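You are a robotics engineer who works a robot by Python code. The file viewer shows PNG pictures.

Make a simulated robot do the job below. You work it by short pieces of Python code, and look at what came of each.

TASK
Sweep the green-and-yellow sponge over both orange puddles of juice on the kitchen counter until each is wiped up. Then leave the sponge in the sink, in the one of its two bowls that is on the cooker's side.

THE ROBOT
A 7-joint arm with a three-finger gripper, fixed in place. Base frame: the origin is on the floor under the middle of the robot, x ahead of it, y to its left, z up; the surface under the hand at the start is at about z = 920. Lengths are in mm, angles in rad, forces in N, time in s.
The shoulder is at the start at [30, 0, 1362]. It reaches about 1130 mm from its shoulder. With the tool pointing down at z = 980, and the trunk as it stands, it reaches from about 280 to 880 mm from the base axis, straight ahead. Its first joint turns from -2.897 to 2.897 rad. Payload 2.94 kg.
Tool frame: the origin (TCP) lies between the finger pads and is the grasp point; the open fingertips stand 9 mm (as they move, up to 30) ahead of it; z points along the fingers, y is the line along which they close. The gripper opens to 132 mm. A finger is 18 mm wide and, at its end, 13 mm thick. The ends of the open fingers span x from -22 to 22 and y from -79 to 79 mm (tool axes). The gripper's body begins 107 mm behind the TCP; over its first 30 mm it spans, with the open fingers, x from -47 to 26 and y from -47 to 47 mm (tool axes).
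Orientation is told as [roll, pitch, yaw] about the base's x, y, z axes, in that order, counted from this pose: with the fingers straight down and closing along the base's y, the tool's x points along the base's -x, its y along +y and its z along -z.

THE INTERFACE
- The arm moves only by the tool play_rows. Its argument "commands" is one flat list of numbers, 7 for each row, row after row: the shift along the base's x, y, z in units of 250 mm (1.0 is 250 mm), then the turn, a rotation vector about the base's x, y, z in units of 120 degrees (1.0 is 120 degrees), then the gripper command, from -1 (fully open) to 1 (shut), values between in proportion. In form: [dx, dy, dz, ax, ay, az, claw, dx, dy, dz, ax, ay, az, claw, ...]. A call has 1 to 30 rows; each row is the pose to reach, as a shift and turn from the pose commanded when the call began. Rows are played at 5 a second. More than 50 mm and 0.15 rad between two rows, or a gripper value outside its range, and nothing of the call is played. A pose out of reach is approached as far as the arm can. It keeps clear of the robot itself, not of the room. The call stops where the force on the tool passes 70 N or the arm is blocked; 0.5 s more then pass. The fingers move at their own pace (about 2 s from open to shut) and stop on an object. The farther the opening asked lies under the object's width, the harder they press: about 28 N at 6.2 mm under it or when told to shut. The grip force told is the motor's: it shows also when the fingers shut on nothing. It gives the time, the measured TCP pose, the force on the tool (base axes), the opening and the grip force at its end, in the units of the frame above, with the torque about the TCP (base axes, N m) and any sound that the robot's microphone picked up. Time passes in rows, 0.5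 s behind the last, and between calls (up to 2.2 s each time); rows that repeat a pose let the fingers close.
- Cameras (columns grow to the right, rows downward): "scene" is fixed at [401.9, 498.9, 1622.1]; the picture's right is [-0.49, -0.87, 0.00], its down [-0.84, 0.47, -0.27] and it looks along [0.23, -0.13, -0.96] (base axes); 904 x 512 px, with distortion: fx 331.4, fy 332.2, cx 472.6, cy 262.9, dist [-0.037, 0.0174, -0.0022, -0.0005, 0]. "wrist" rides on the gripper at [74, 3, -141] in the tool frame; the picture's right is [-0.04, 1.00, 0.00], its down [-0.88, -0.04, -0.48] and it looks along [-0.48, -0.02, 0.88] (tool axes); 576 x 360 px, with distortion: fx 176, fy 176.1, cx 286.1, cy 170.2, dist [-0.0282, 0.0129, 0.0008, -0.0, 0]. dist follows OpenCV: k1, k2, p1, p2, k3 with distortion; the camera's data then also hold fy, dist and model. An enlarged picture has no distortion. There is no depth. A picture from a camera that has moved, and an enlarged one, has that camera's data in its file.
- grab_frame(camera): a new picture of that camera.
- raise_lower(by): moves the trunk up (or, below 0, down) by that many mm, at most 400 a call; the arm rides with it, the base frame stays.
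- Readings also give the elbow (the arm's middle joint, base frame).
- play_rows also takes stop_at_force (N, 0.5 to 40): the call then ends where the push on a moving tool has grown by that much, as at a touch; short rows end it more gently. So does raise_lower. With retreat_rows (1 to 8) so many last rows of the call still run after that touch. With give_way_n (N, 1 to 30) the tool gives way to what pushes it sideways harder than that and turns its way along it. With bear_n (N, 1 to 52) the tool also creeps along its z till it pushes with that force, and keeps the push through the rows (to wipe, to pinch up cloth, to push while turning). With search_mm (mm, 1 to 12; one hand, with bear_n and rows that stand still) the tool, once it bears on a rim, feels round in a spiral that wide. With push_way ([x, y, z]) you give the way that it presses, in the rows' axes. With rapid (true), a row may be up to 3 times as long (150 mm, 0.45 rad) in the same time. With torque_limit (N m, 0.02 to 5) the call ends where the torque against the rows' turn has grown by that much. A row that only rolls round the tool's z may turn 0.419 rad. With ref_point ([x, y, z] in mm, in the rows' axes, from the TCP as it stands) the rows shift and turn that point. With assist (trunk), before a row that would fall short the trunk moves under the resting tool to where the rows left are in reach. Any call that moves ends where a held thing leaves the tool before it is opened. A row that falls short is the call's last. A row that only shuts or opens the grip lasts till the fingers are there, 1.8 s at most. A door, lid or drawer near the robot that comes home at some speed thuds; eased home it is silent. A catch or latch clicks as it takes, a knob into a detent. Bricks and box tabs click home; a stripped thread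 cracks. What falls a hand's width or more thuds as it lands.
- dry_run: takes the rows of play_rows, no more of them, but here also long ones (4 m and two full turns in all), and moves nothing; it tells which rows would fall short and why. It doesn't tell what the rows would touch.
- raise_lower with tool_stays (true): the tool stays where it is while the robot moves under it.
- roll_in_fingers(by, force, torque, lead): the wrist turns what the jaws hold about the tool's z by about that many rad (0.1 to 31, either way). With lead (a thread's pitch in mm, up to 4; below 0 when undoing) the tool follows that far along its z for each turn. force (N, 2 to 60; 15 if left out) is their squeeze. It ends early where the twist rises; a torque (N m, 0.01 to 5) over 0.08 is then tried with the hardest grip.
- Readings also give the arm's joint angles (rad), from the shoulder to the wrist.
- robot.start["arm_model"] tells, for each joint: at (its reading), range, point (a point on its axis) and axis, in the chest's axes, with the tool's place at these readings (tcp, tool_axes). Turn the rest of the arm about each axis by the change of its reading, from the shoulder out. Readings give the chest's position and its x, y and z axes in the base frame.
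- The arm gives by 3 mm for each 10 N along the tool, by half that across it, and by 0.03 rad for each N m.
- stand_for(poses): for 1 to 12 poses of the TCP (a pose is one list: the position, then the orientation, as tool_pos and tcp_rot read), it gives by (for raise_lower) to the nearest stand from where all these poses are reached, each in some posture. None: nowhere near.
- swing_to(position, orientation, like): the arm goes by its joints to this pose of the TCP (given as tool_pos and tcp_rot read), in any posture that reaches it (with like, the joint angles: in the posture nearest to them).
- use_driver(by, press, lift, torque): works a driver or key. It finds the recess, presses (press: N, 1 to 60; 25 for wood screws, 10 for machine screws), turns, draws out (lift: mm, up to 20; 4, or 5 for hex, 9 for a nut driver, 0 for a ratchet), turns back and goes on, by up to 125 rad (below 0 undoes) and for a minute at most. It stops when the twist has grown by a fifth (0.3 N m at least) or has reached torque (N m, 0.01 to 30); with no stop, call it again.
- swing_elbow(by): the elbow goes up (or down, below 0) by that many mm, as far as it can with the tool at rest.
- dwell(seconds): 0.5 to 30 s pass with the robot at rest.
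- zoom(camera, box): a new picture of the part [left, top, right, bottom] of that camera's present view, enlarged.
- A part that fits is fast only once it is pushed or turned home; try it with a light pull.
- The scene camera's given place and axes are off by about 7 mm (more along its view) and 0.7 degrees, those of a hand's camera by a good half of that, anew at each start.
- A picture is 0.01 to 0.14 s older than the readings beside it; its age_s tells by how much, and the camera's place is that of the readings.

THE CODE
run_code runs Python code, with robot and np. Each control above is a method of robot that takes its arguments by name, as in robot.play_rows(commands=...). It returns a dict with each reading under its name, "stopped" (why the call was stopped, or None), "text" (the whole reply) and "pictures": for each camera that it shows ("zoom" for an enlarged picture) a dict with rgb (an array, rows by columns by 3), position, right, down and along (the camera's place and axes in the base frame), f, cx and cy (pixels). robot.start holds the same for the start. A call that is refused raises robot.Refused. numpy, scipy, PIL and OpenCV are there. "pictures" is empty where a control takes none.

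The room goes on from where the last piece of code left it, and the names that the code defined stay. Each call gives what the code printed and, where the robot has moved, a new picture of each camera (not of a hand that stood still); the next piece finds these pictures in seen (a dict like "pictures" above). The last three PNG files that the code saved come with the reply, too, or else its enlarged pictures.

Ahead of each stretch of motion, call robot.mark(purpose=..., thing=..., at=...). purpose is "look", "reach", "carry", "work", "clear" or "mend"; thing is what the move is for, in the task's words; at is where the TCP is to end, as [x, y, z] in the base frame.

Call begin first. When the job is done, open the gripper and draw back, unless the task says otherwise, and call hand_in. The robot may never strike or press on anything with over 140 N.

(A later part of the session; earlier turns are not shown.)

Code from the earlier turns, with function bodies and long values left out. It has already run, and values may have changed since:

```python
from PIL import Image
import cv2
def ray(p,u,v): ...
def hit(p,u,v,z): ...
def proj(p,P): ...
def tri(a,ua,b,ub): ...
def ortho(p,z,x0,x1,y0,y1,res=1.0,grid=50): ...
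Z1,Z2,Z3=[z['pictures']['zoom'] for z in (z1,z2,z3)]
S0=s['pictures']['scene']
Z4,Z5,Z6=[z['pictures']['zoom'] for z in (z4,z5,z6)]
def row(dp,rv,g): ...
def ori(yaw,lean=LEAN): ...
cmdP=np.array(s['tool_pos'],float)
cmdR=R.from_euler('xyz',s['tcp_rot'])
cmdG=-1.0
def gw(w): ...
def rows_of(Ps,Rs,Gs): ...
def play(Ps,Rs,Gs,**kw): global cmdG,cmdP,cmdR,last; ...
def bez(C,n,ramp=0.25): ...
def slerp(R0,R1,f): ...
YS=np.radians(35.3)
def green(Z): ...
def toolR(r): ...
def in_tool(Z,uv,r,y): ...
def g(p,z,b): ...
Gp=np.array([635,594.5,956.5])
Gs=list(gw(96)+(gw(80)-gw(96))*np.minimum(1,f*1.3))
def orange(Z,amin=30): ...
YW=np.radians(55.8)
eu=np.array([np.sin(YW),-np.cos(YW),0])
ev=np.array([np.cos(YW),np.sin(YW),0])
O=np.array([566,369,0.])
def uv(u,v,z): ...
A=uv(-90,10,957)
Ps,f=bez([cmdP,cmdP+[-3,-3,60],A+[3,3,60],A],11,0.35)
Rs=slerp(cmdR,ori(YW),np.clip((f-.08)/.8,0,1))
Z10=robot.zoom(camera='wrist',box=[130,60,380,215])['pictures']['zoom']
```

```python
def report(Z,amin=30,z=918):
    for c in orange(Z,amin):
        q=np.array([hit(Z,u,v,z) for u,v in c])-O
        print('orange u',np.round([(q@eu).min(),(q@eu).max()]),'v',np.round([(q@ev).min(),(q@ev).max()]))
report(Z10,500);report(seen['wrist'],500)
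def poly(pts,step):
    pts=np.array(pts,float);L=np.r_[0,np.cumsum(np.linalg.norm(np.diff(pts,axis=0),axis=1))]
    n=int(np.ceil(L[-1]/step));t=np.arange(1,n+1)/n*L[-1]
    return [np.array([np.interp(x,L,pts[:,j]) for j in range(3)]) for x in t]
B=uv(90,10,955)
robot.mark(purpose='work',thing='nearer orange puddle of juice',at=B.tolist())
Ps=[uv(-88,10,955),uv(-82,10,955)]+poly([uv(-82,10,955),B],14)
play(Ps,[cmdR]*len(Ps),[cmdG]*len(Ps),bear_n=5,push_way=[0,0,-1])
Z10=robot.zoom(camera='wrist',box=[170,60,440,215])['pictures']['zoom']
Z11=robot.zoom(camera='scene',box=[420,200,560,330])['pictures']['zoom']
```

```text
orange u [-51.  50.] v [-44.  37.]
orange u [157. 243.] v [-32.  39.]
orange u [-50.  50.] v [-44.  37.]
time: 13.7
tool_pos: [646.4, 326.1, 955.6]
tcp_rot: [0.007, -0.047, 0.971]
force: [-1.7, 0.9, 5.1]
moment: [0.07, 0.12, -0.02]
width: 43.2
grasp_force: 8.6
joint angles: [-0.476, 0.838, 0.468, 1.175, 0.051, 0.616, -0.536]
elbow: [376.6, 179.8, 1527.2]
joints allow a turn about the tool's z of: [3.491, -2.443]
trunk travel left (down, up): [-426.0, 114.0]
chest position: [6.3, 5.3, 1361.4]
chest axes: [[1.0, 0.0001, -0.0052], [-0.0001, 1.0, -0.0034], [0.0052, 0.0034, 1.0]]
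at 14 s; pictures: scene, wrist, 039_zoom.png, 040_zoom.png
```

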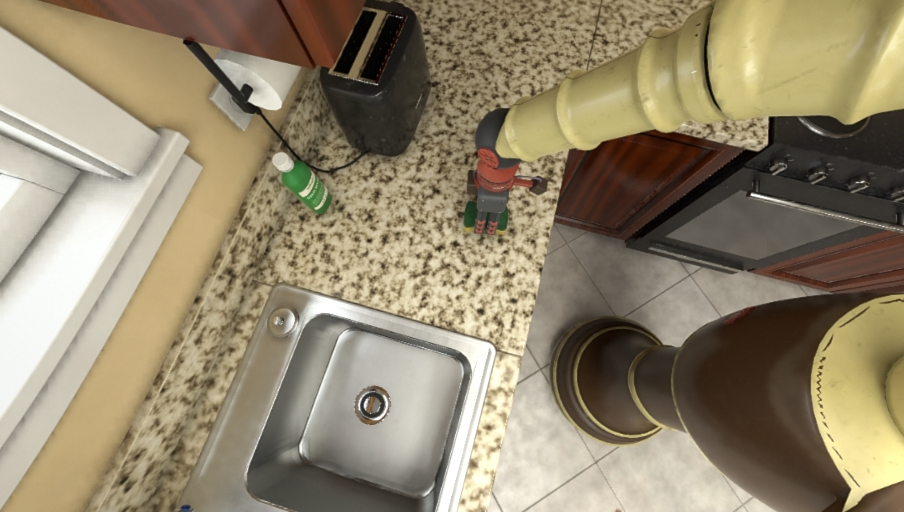

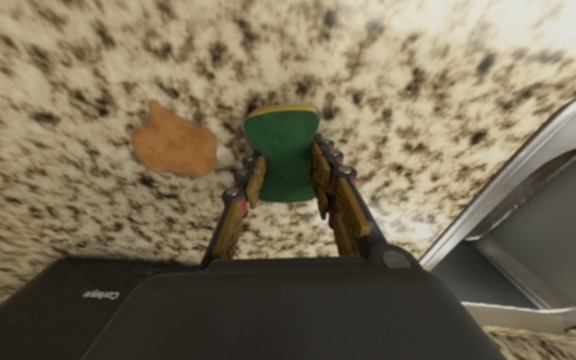

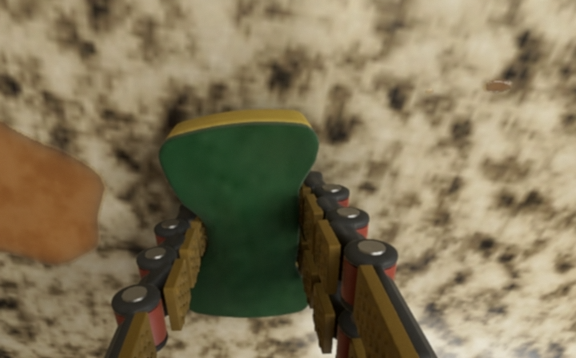

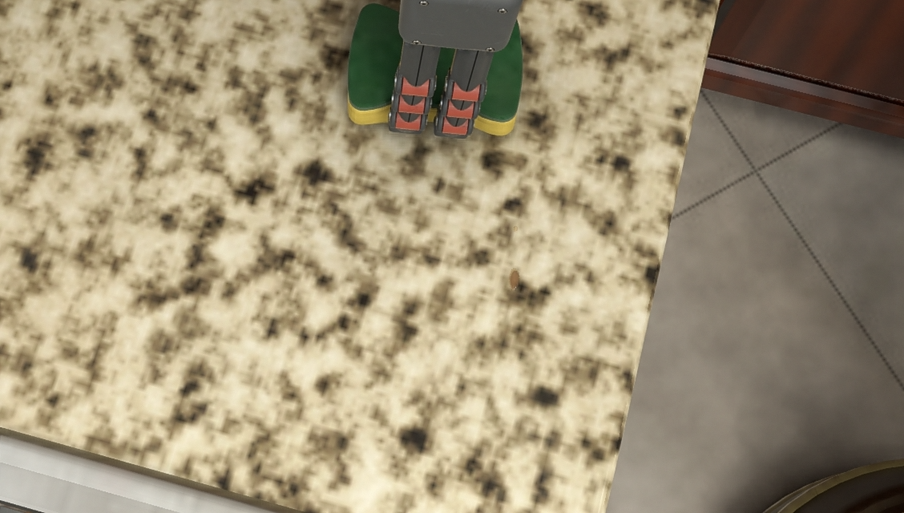

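```python
report(seen['wrist'],500)
for Z,p in ((Z10,(498,85)),(Z11,(514,279))):
    q=hit(Z,*p,918)-O;print('fleck',q@eu,q@ev)
cmdP[2]=last['tool_pos'][2]-1.5
zc=cmdP[2]
B=uv(292,-3,zc)
robot.mark(purpose='work',thing='farther orange puddle of juice',at=B.tolist())
Ps=[uv(96,8,zc)]+poly([uv(96,8,zc),uv(112,1,zc),uv(130,-3,zc),B],14)
d=robot.dry_run(commands=rows_of(Ps,[cmdR]*len(Ps),[cmdG]*len(Ps)))['text'];print(d,B)
if d.startswith('every row'):
    play(Ps,[cmdR]*len(Ps),[cmdG]*len(Ps),bear_n=5,push_way=[0,0,-1])
    Z10=robot.zoom(camera='wrist',box=[220,60,490,215])['pictures']['zoom']
    Z11=robot.zoom(camera='scene',box=[440,115,550,220])['pictures']['zoom']
    Z12=robot.zoom(camera='scene',box=[440,205,550,310])['pictures']['zoom']
```

```text
orange u [162. 256.] v [-48.  39.]
fleck -20.80043249933367 -43.451819545061475
fleck -26.47720080690254 -42.67807434761216
every row is in reach [805.8 202.4 954.1]
time: 17.5
tool_pos: [805.9, 202.7, 956.2]
tcp_rot: [0.007, -0.047, 0.971]
force: [-1.8, 2.2, 5.0]
moment: [0.08, 0.09, 0.03]
width: 43.2
grasp_force: 8.4
joint angles: [-0.241, 1.147, 0.269, 0.806, 0.049, 0.883, -0.759]
elbow: [451.3, 102.6, 1448.0]
joints allow a turn about the tool's z of: [3.665, -2.094]
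trunk travel left (down, up): [-426.0, 114.0]
chest position: [9.5, 4.4, 1360.7]
chest axes: [[1.0, 0.0001, -0.0064], [-0.0001, 1.0, -0.0025], [0.0064, 0.0025, 1.0]]
at 18 s; pictures: scene, wrist, 044_zoom.png, 045_zoom.png, 046_zoom.png
```

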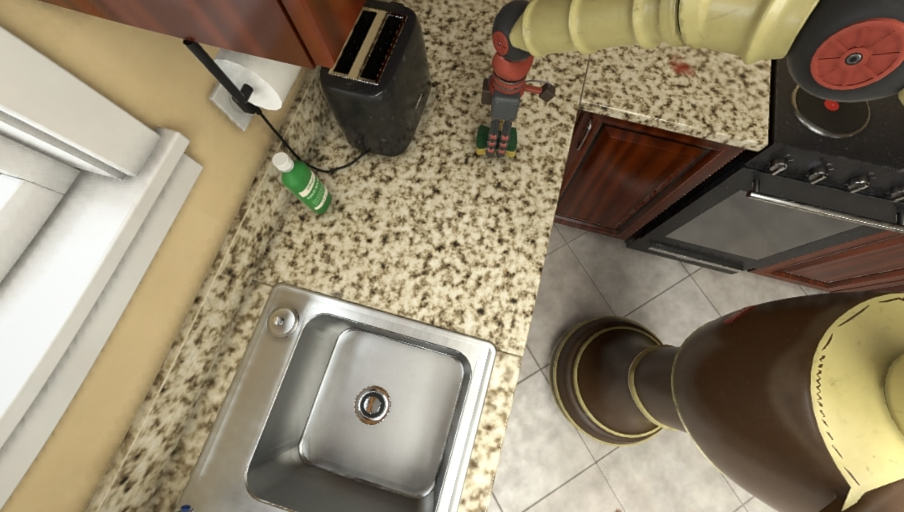

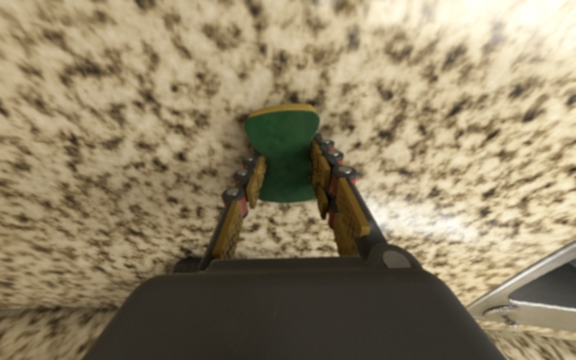

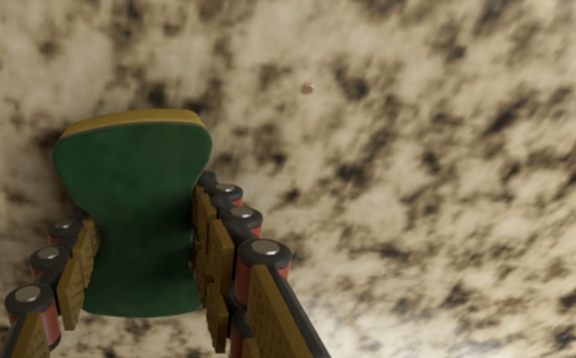

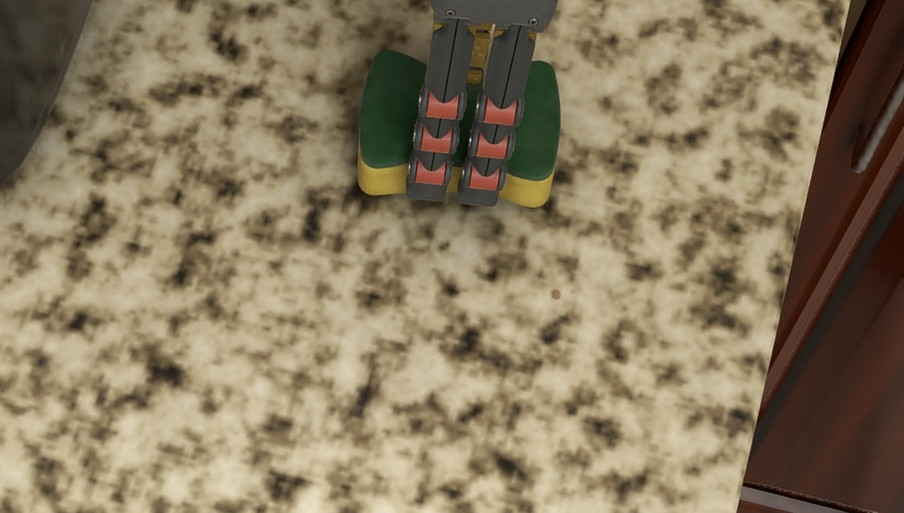

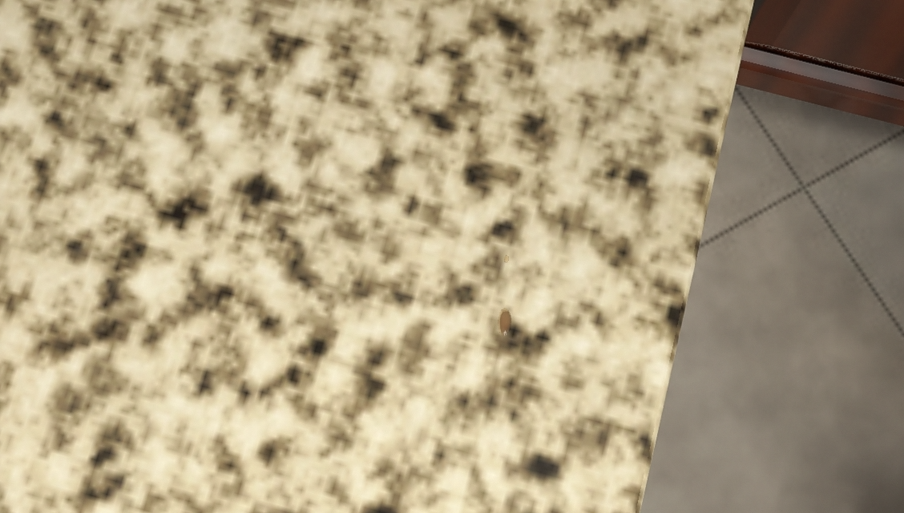

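```python
q=hit(Z10,307,88,918)-O;print('fleck',q@eu,q@ev)
cmdP[2]=last['tool_pos'][2]-1.5
zc=cmdP[2]
B=uv(-66,-20,zc)
robot.mark(purpose='work',thing='last flecks of both orange puddles',at=B.tolist())
Ps=[uv(289,-9,zc)]+poly([uv(289,-9,zc),uv(280,-19,zc),uv(262,-24,zc),B],14)
print(len(Ps))
play(Ps,[cmdR]*len(Ps),[cmdG]*len(Ps),bear_n=5,push_way=[0,0,-1])
Z10=robot.zoom(camera='wrist',box=[90,70,320,215])['pictures']['zoom']
Z11=robot.zoom(camera='scene',box=[440,115,550,220])['pictures']['zoom']
Z12=robot.zoom(camera='wrist',box=[330,90,576,360])['pictures']['zoom']
```

```text
fleck 217.77108554656434 -56.97242739185708
27
time: 23.4
tool_pos: [501.4, 389.4, 955.5]
tcp_rot: [-0.004, -0.048, 0.97]
force: [1.5, -0.9, 4.2]
moment: [-0.04, -0.07, 0.0]
width: 43.2
grasp_force: 8.6
joint angles: [-0.684, 0.649, 0.597, 1.405, 0.024, 0.438, -0.307]
elbow: [307.5, 226.1, 1573.1]
joints allow a turn about the tool's z of: [3.316, -2.618]
trunk travel left (down, up): [-426.0, 114.0]
chest position: [5.9, 5.8, 1360.6]
chest axes: [[1.0, -0.0001, -0.0042], [0.0001, 1.0, -0.004], [0.0042, 0.004, 1.0]]
at 23 s; pictures: scene, wrist, 049_zoom.png, 050_zoom.png, 051_zoom.png
```

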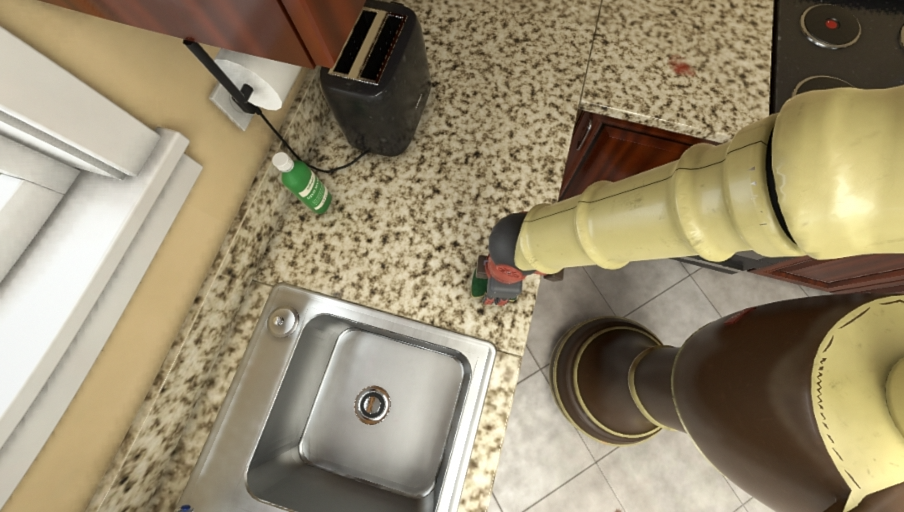

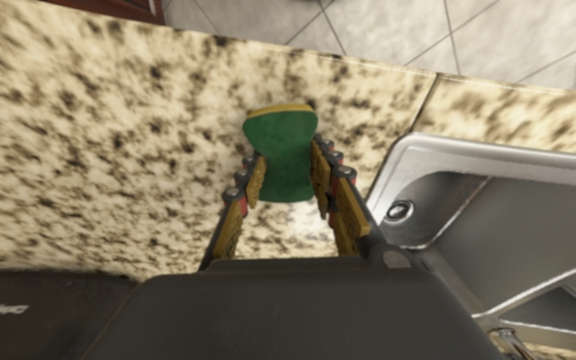

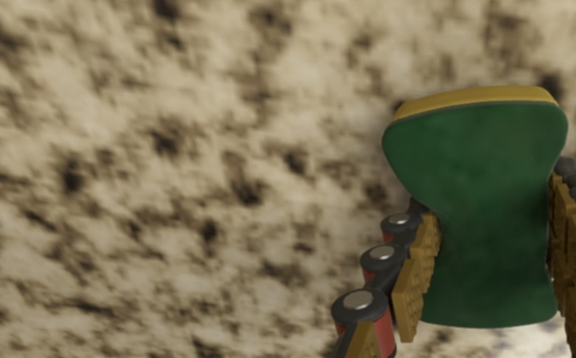

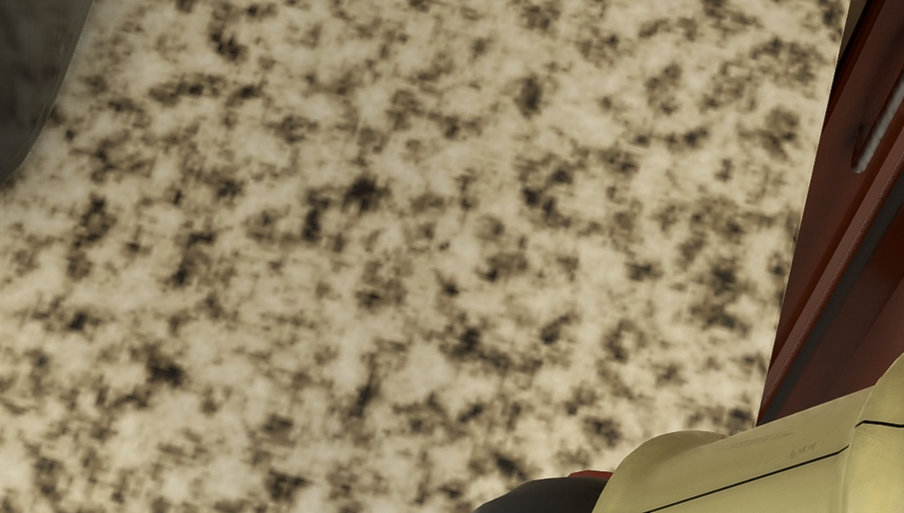

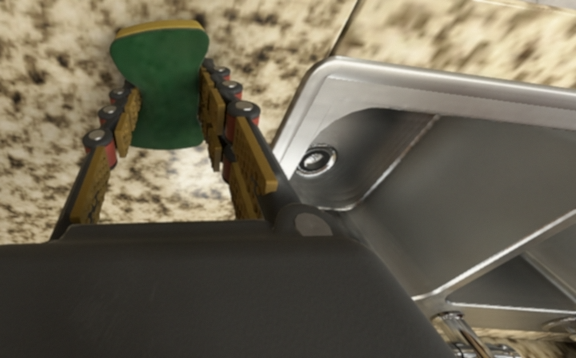

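```python
ed=np.array([1,1,0])/2**.5;es=np.array([1,-1,0])/2**.5
def ds(q): return np.round([q@ed,q@es])
print('rim',[ds(hit(Z5,*p,924)) for p in [(550,126),(675,350),(290,265),(300,503)]])
print('floor',[ds(hit(Z5,*p,750)) for p in [(570,155),(662,320),(395,260),(480,442)]])
print('drain',[ds(hit(Z5,*p,746)) for p in [(501,283),(463,275),(540,291),(510,242)]])
D=ed*785+es*-176
print(D)
cmdP[2]=last['tool_pos'][2]-1.5
Hs=D+[0,0,900]
Ps,f=bez([cmdP,cmdP+[0,0,85],D+[0,0,1040],D+[0,0,1030],Hs],15,0.3)
Rs=slerp(cmdR,ori(np.radians(47)),np.clip((f-.05)/.75,0,1))
for p in Ps: print(p,ds(p))
print(np.linalg.norm(np.diff(np.vstack([cmdP,Ps]),axis=0),axis=1))
print(robot.dry_run(commands=rows_of(list(Ps)+[D+[0,0,840],D+[0,0,775]],Rs+[Rs[-1]]*2,[cmdG]*17))['text'])
```

```text
rim [array([805., -66.]), array([ 627., -226.]), array([ 999., -255.]), array([ 908., -430.])]
floor [array([811., -92.]), array([ 648., -240.]), array([ 972., -262.]), array([ 808., -413.])]
drain [array([ 843., -253.]), array([ 889., -257.]), array([ 796., -249.]), array([ 849., -208.])]
[430.6 679.5   0. ]
[499.9 390.8 963. ] [630.  77.]
[497.9 399.1 977.6] [634.  70.]
[493.4 418.  992.7] [644.  53.]
[ 486.4  446.9 1005.7] [660.  28.]
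[ 478.5  479.8 1014.8] [678.  -1.]
[ 470.5  513.4 1020.7] [696. -30.]
[ 462.3  547.4 1023.7] [714. -60.]
[ 454.2  581.4 1023.6] [732. -90.]
[ 446.   615.2 1019.3] [ 750. -120.]
[ 438.4  647.1 1007.4] [ 768. -148.]
[432.9 670.  982.1] [ 780. -168.]
[431.  677.9 950.8] [ 784. -175.]
[430.7 679.4 926.1] [ 785. -176.]
[430.6 679.5 909.2] [ 785. -176.]
[430.6 679.5 900. ] [ 785. -176.]
[ 9.1 16.8 24.6 32.5 35.  35.  35.  35.  35.  34.9 34.5 32.4 24.7 16.9
  9.2]
every row is in reach
at 23 s; pictures: scene, wrist
```

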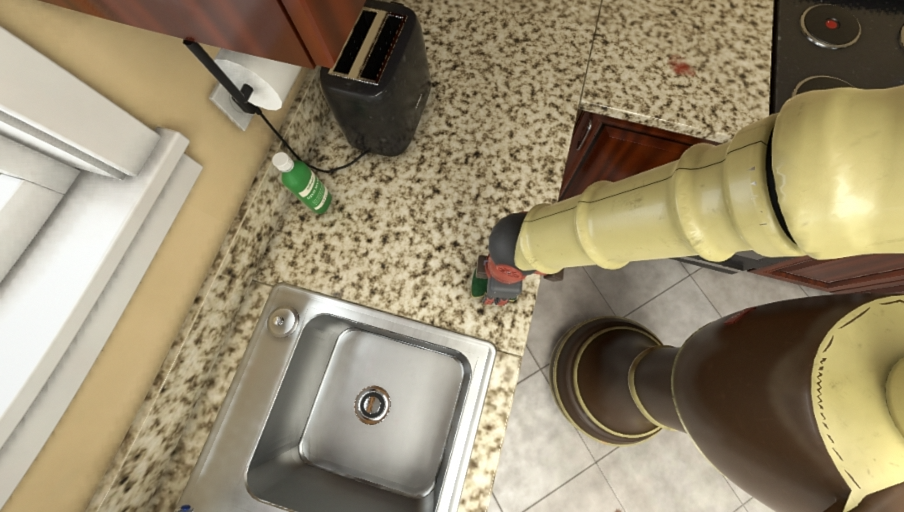

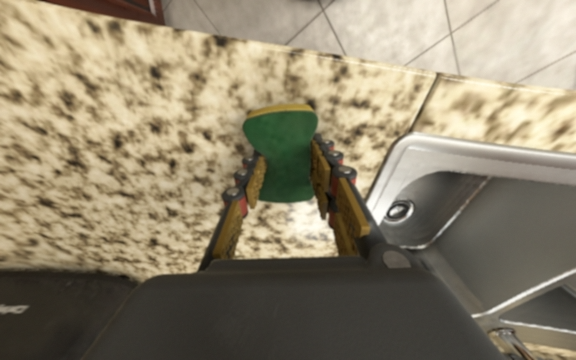

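```python
Hs=D+[0,0,825]
Ps,f=bez([cmdP,cmdP+[0,0,80],D+[0,0,1040],D+[0,0,1020],Hs],17,0.3)
Rs=slerp(cmdR,ori(np.radians(47)),np.clip((f-.05)/.65,0,1))
robot.mark(purpose='carry',thing='green-and-yellow sponge',at=(D+[0,0,790]).tolist())
play(list(Ps),Rs,[cmdG]*len(Ps))
Z10=robot.zoom(camera='scene',box=[435,205,555,325])['pictures']['zoom']
Z11=robot.zoom(camera='wrist',box=[230,90,450,230])['pictures']['zoom']
```

```text
time: 28.1
tool_pos: [429.3, 678.6, 827.9]
tcp_rot: [0.003, -0.048, 0.822]
force: [0.5, -0.1, -0.2]
moment: [-0.03, 0.0, 0.01]
width: 42.6
grasp_force: 8.0
joint angles: [-1.042, 1.346, 0.29, 0.696, -0.014, 0.756, 0.229]
elbow: [251.9, 378.0, 1355.9]
joints allow a turn about the tool's z of: [2.618, -3.142]
trunk travel left (down, up): [-426.0, 114.0]
chest position: [5.0, 9.0, 1361.1]
chest axes: [[1.0, 0.0, -0.0039], [0.0, 1.0, -0.0067], [0.0039, 0.0067, 1.0]]
at 28 s; pictures: scene, wrist, 056_zoom.png, 057_zoom.png
```

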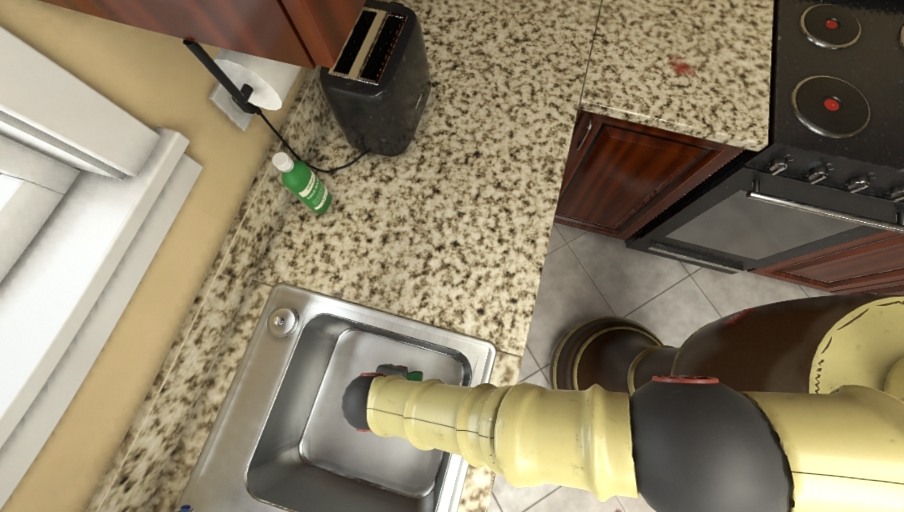

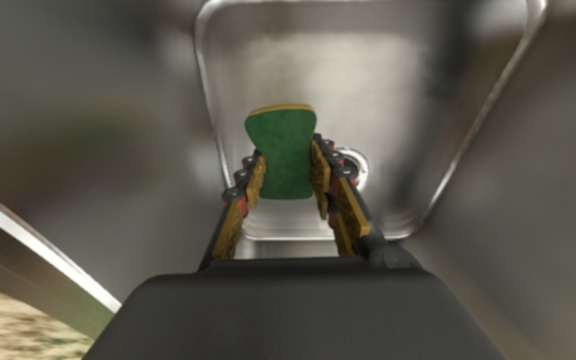

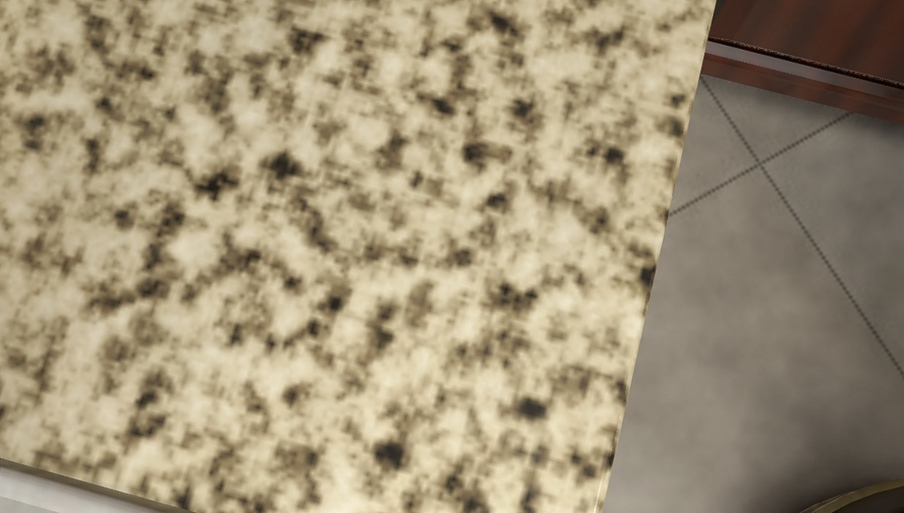

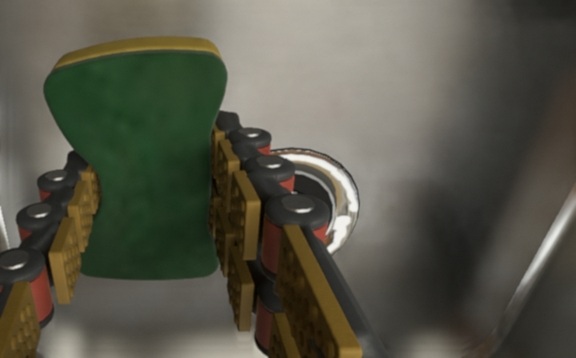

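```python
a=robot.zoom(camera='scene',box=[450,130,535,215])['pictures']['zoom']
b=robot.zoom(camera='scene',box=[450,220,535,305])['pictures']['zoom']
c=robot.zoom(camera='scene',box=[430,285,535,375])['pictures']['zoom']
```

```text
at 28 s; pictures: 059_zoom.png, 060_zoom.png, 061_zoom.png
```

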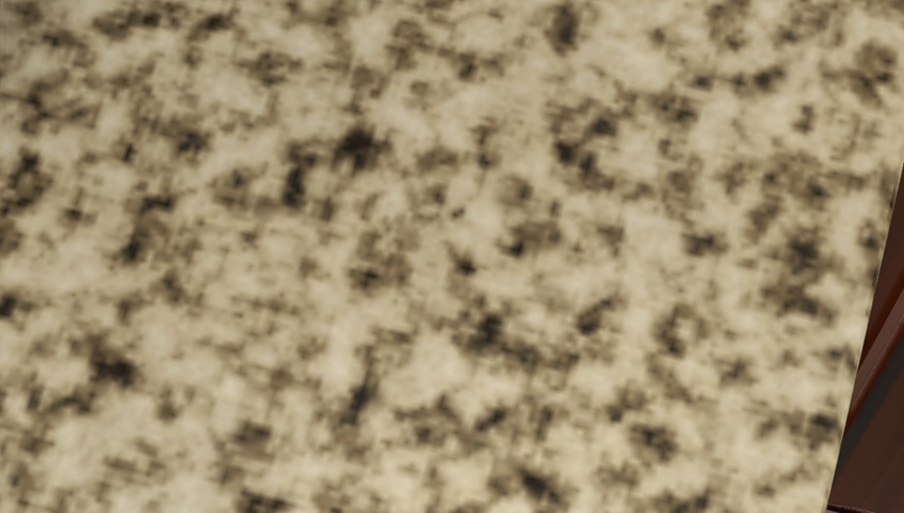

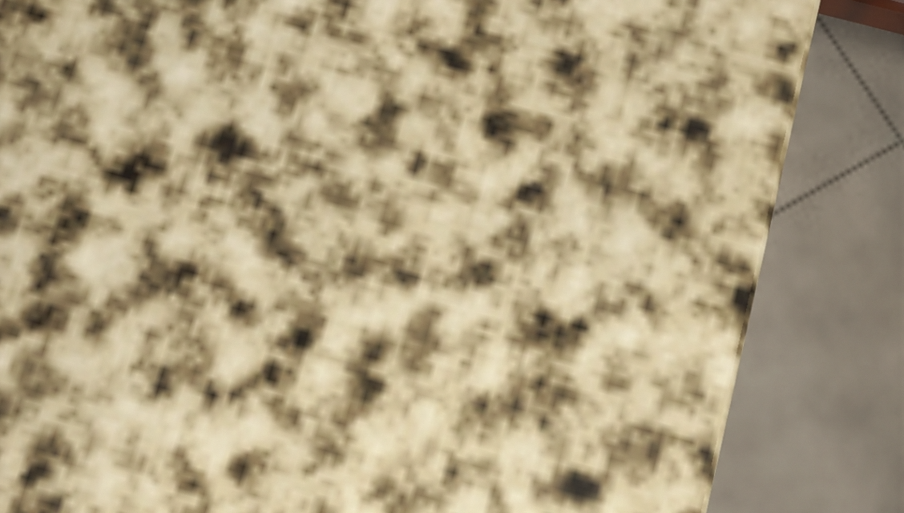

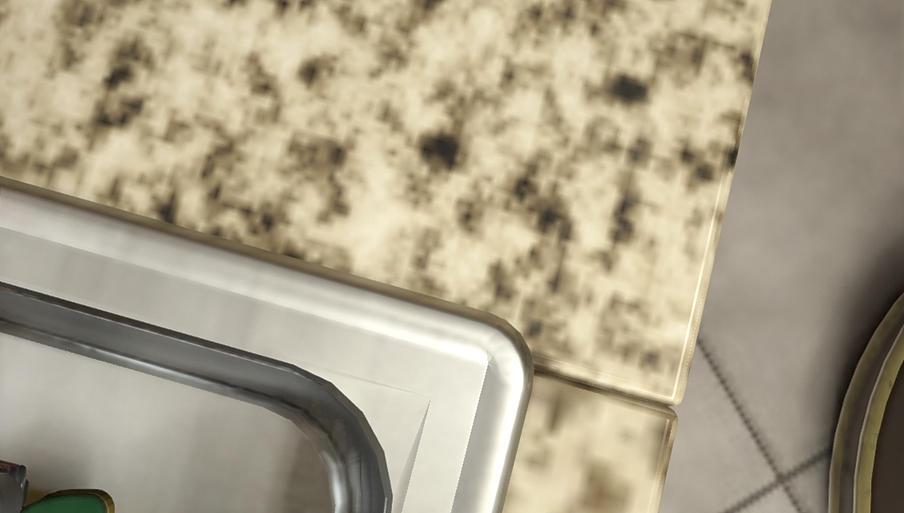

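```python
robot.mark(purpose='carry',thing='green-and-yellow sponge',at=(D+[0,0,788]).tolist())
Ps=poly([cmdP,D+[0,0,772]],4.5)
r=play(Ps,[cmdR]*len(Ps),[cmdG]*len(Ps),stop_at_force=2.5)
```

```text
time: 30.7
tool_pos: [429.1, 678.9, 788.0]
tcp_rot: [0.003, -0.046, 0.822]
force: [0.2, 0.4, 0.7]
moment: [0.01, -0.01, -0.04]
width: 43.2
grasp_force: 8.0
joint angles: [-1.042, 1.454, 0.253, 0.616, -0.012, 0.763, 0.229]
elbow: [247.5, 378.5, 1317.5]
joints allow a turn about the tool's z of: [2.618, -3.142]
trunk travel left (down, up): [-426.0, 114.0]
chest position: [5.1, 9.1, 1361.1]
chest axes: [[1.0, 0.0, -0.004], [0.0, 1.0, -0.0069], [0.004, 0.0069, 1.0]]
stopped in row 11: the force on the tool changed by as much as was asked; the commanded pose now lies on the row's line, as far along as the tool got
at 31 s; pictures: scene, wrist
```

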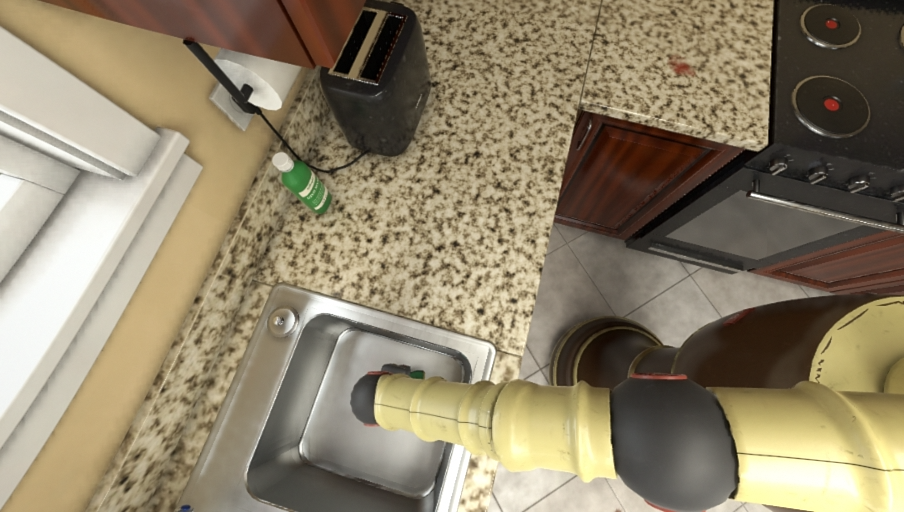

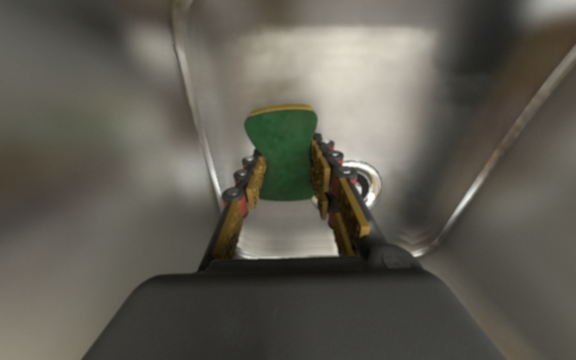

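```python
cmdP=D+[0,0,786.5]
E=ed*725+es*-176+[0,0,1070]
robot.mark(purpose='clear',thing='green-and-yellow sponge',at=E.tolist())
Ps,f=bez([cmdP,cmdP+[0,0,120],cmdP+[0,0,230],E],11,0.35)
Gs=[gw(90)+(-1-gw(90))*float(np.clip((p[2]-880)/150,0,1)) for p in Ps]
play([cmdP.copy()]+list(Ps),[cmdR]*12,[gw(90)]+Gs)
a=robot.zoom(camera='wrist',box=[200,80,400,205])['pictures']['zoom']
Image.fromarray(np.vstack([S0['rgb'],robot.grab_frame(camera='scene')['pictures']['scene']['rgb']])).save('cmp.png')
Image.fromarray(a['rgb']).save('sink.png')
```

```text
time: 34.4
tool_pos: [387.8, 634.9, 1072.5]
tcp_rot: [0.004, -0.049, 0.824]
force: [0.4, 0.4, -0.5]
moment: [-0.01, 0.0, -0.02]
width: 131.5
grasp_force: 0.0
joint angles: [-1.061, 0.726, 0.405, 1.157, -0.012, 0.796, 0.246]
elbow: [210.4, 324.2, 1585.1]
joints allow a turn about the tool's z of: [2.618, -3.142]
trunk travel left (down, up): [-426.0, 114.0]
chest position: [4.0, 7.8, 1360.1]
chest axes: [[1.0, 0.0, -0.0032], [0.0, 1.0, -0.006], [0.0032, 0.006, 1.0]]
at 34 s; pictures: scene, wrist, cmp.png, sink.png
```

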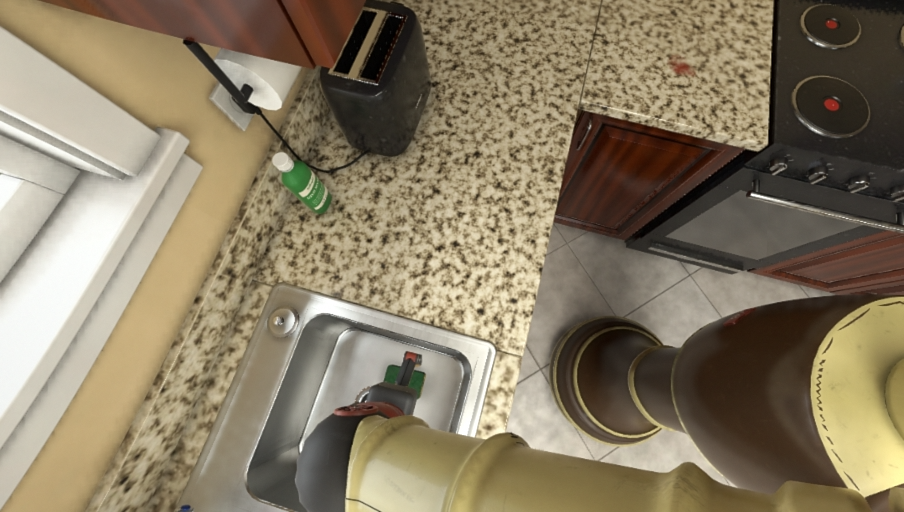

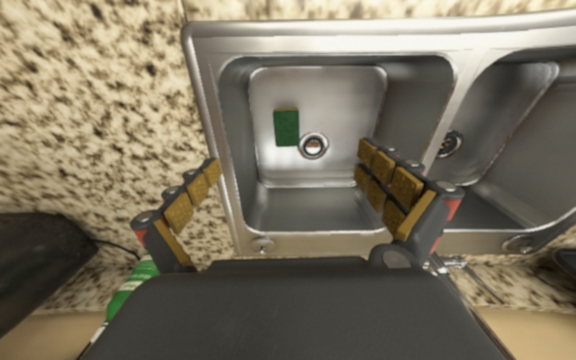

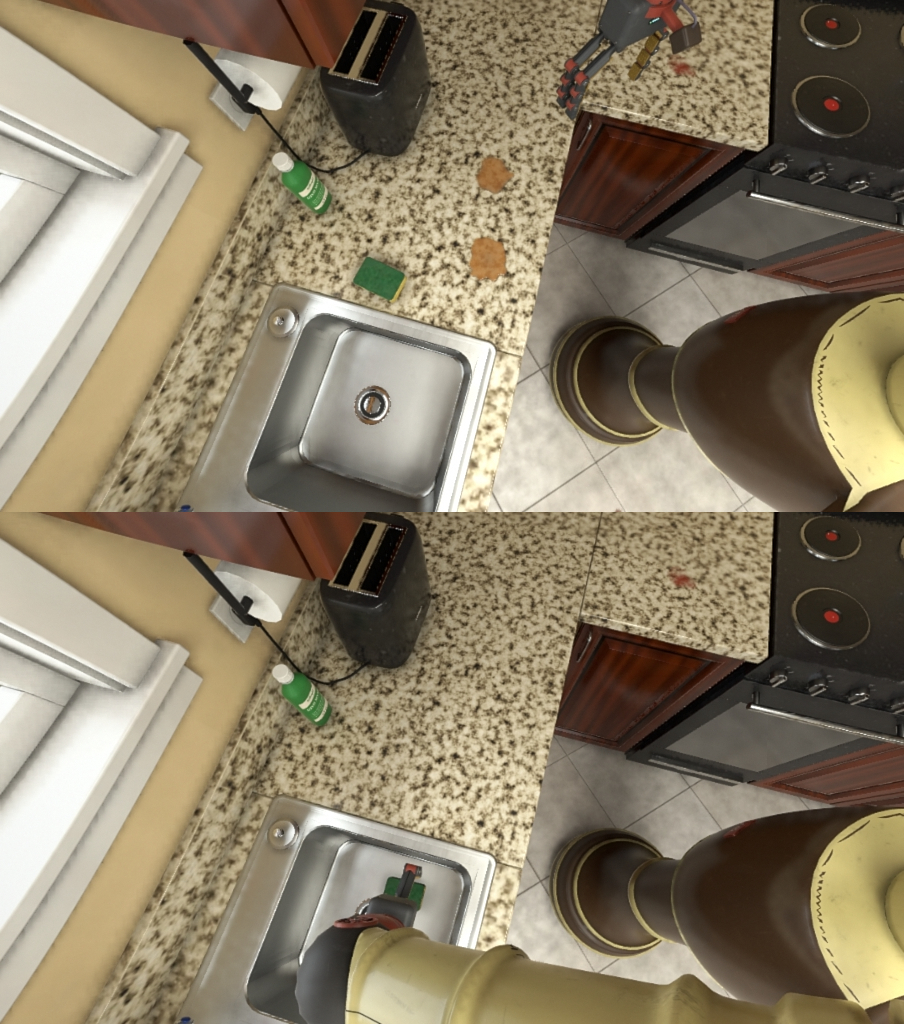

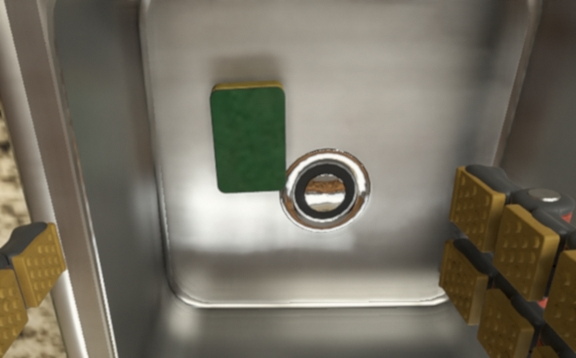

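Request:
hand_in()

```text
Handed in.
```

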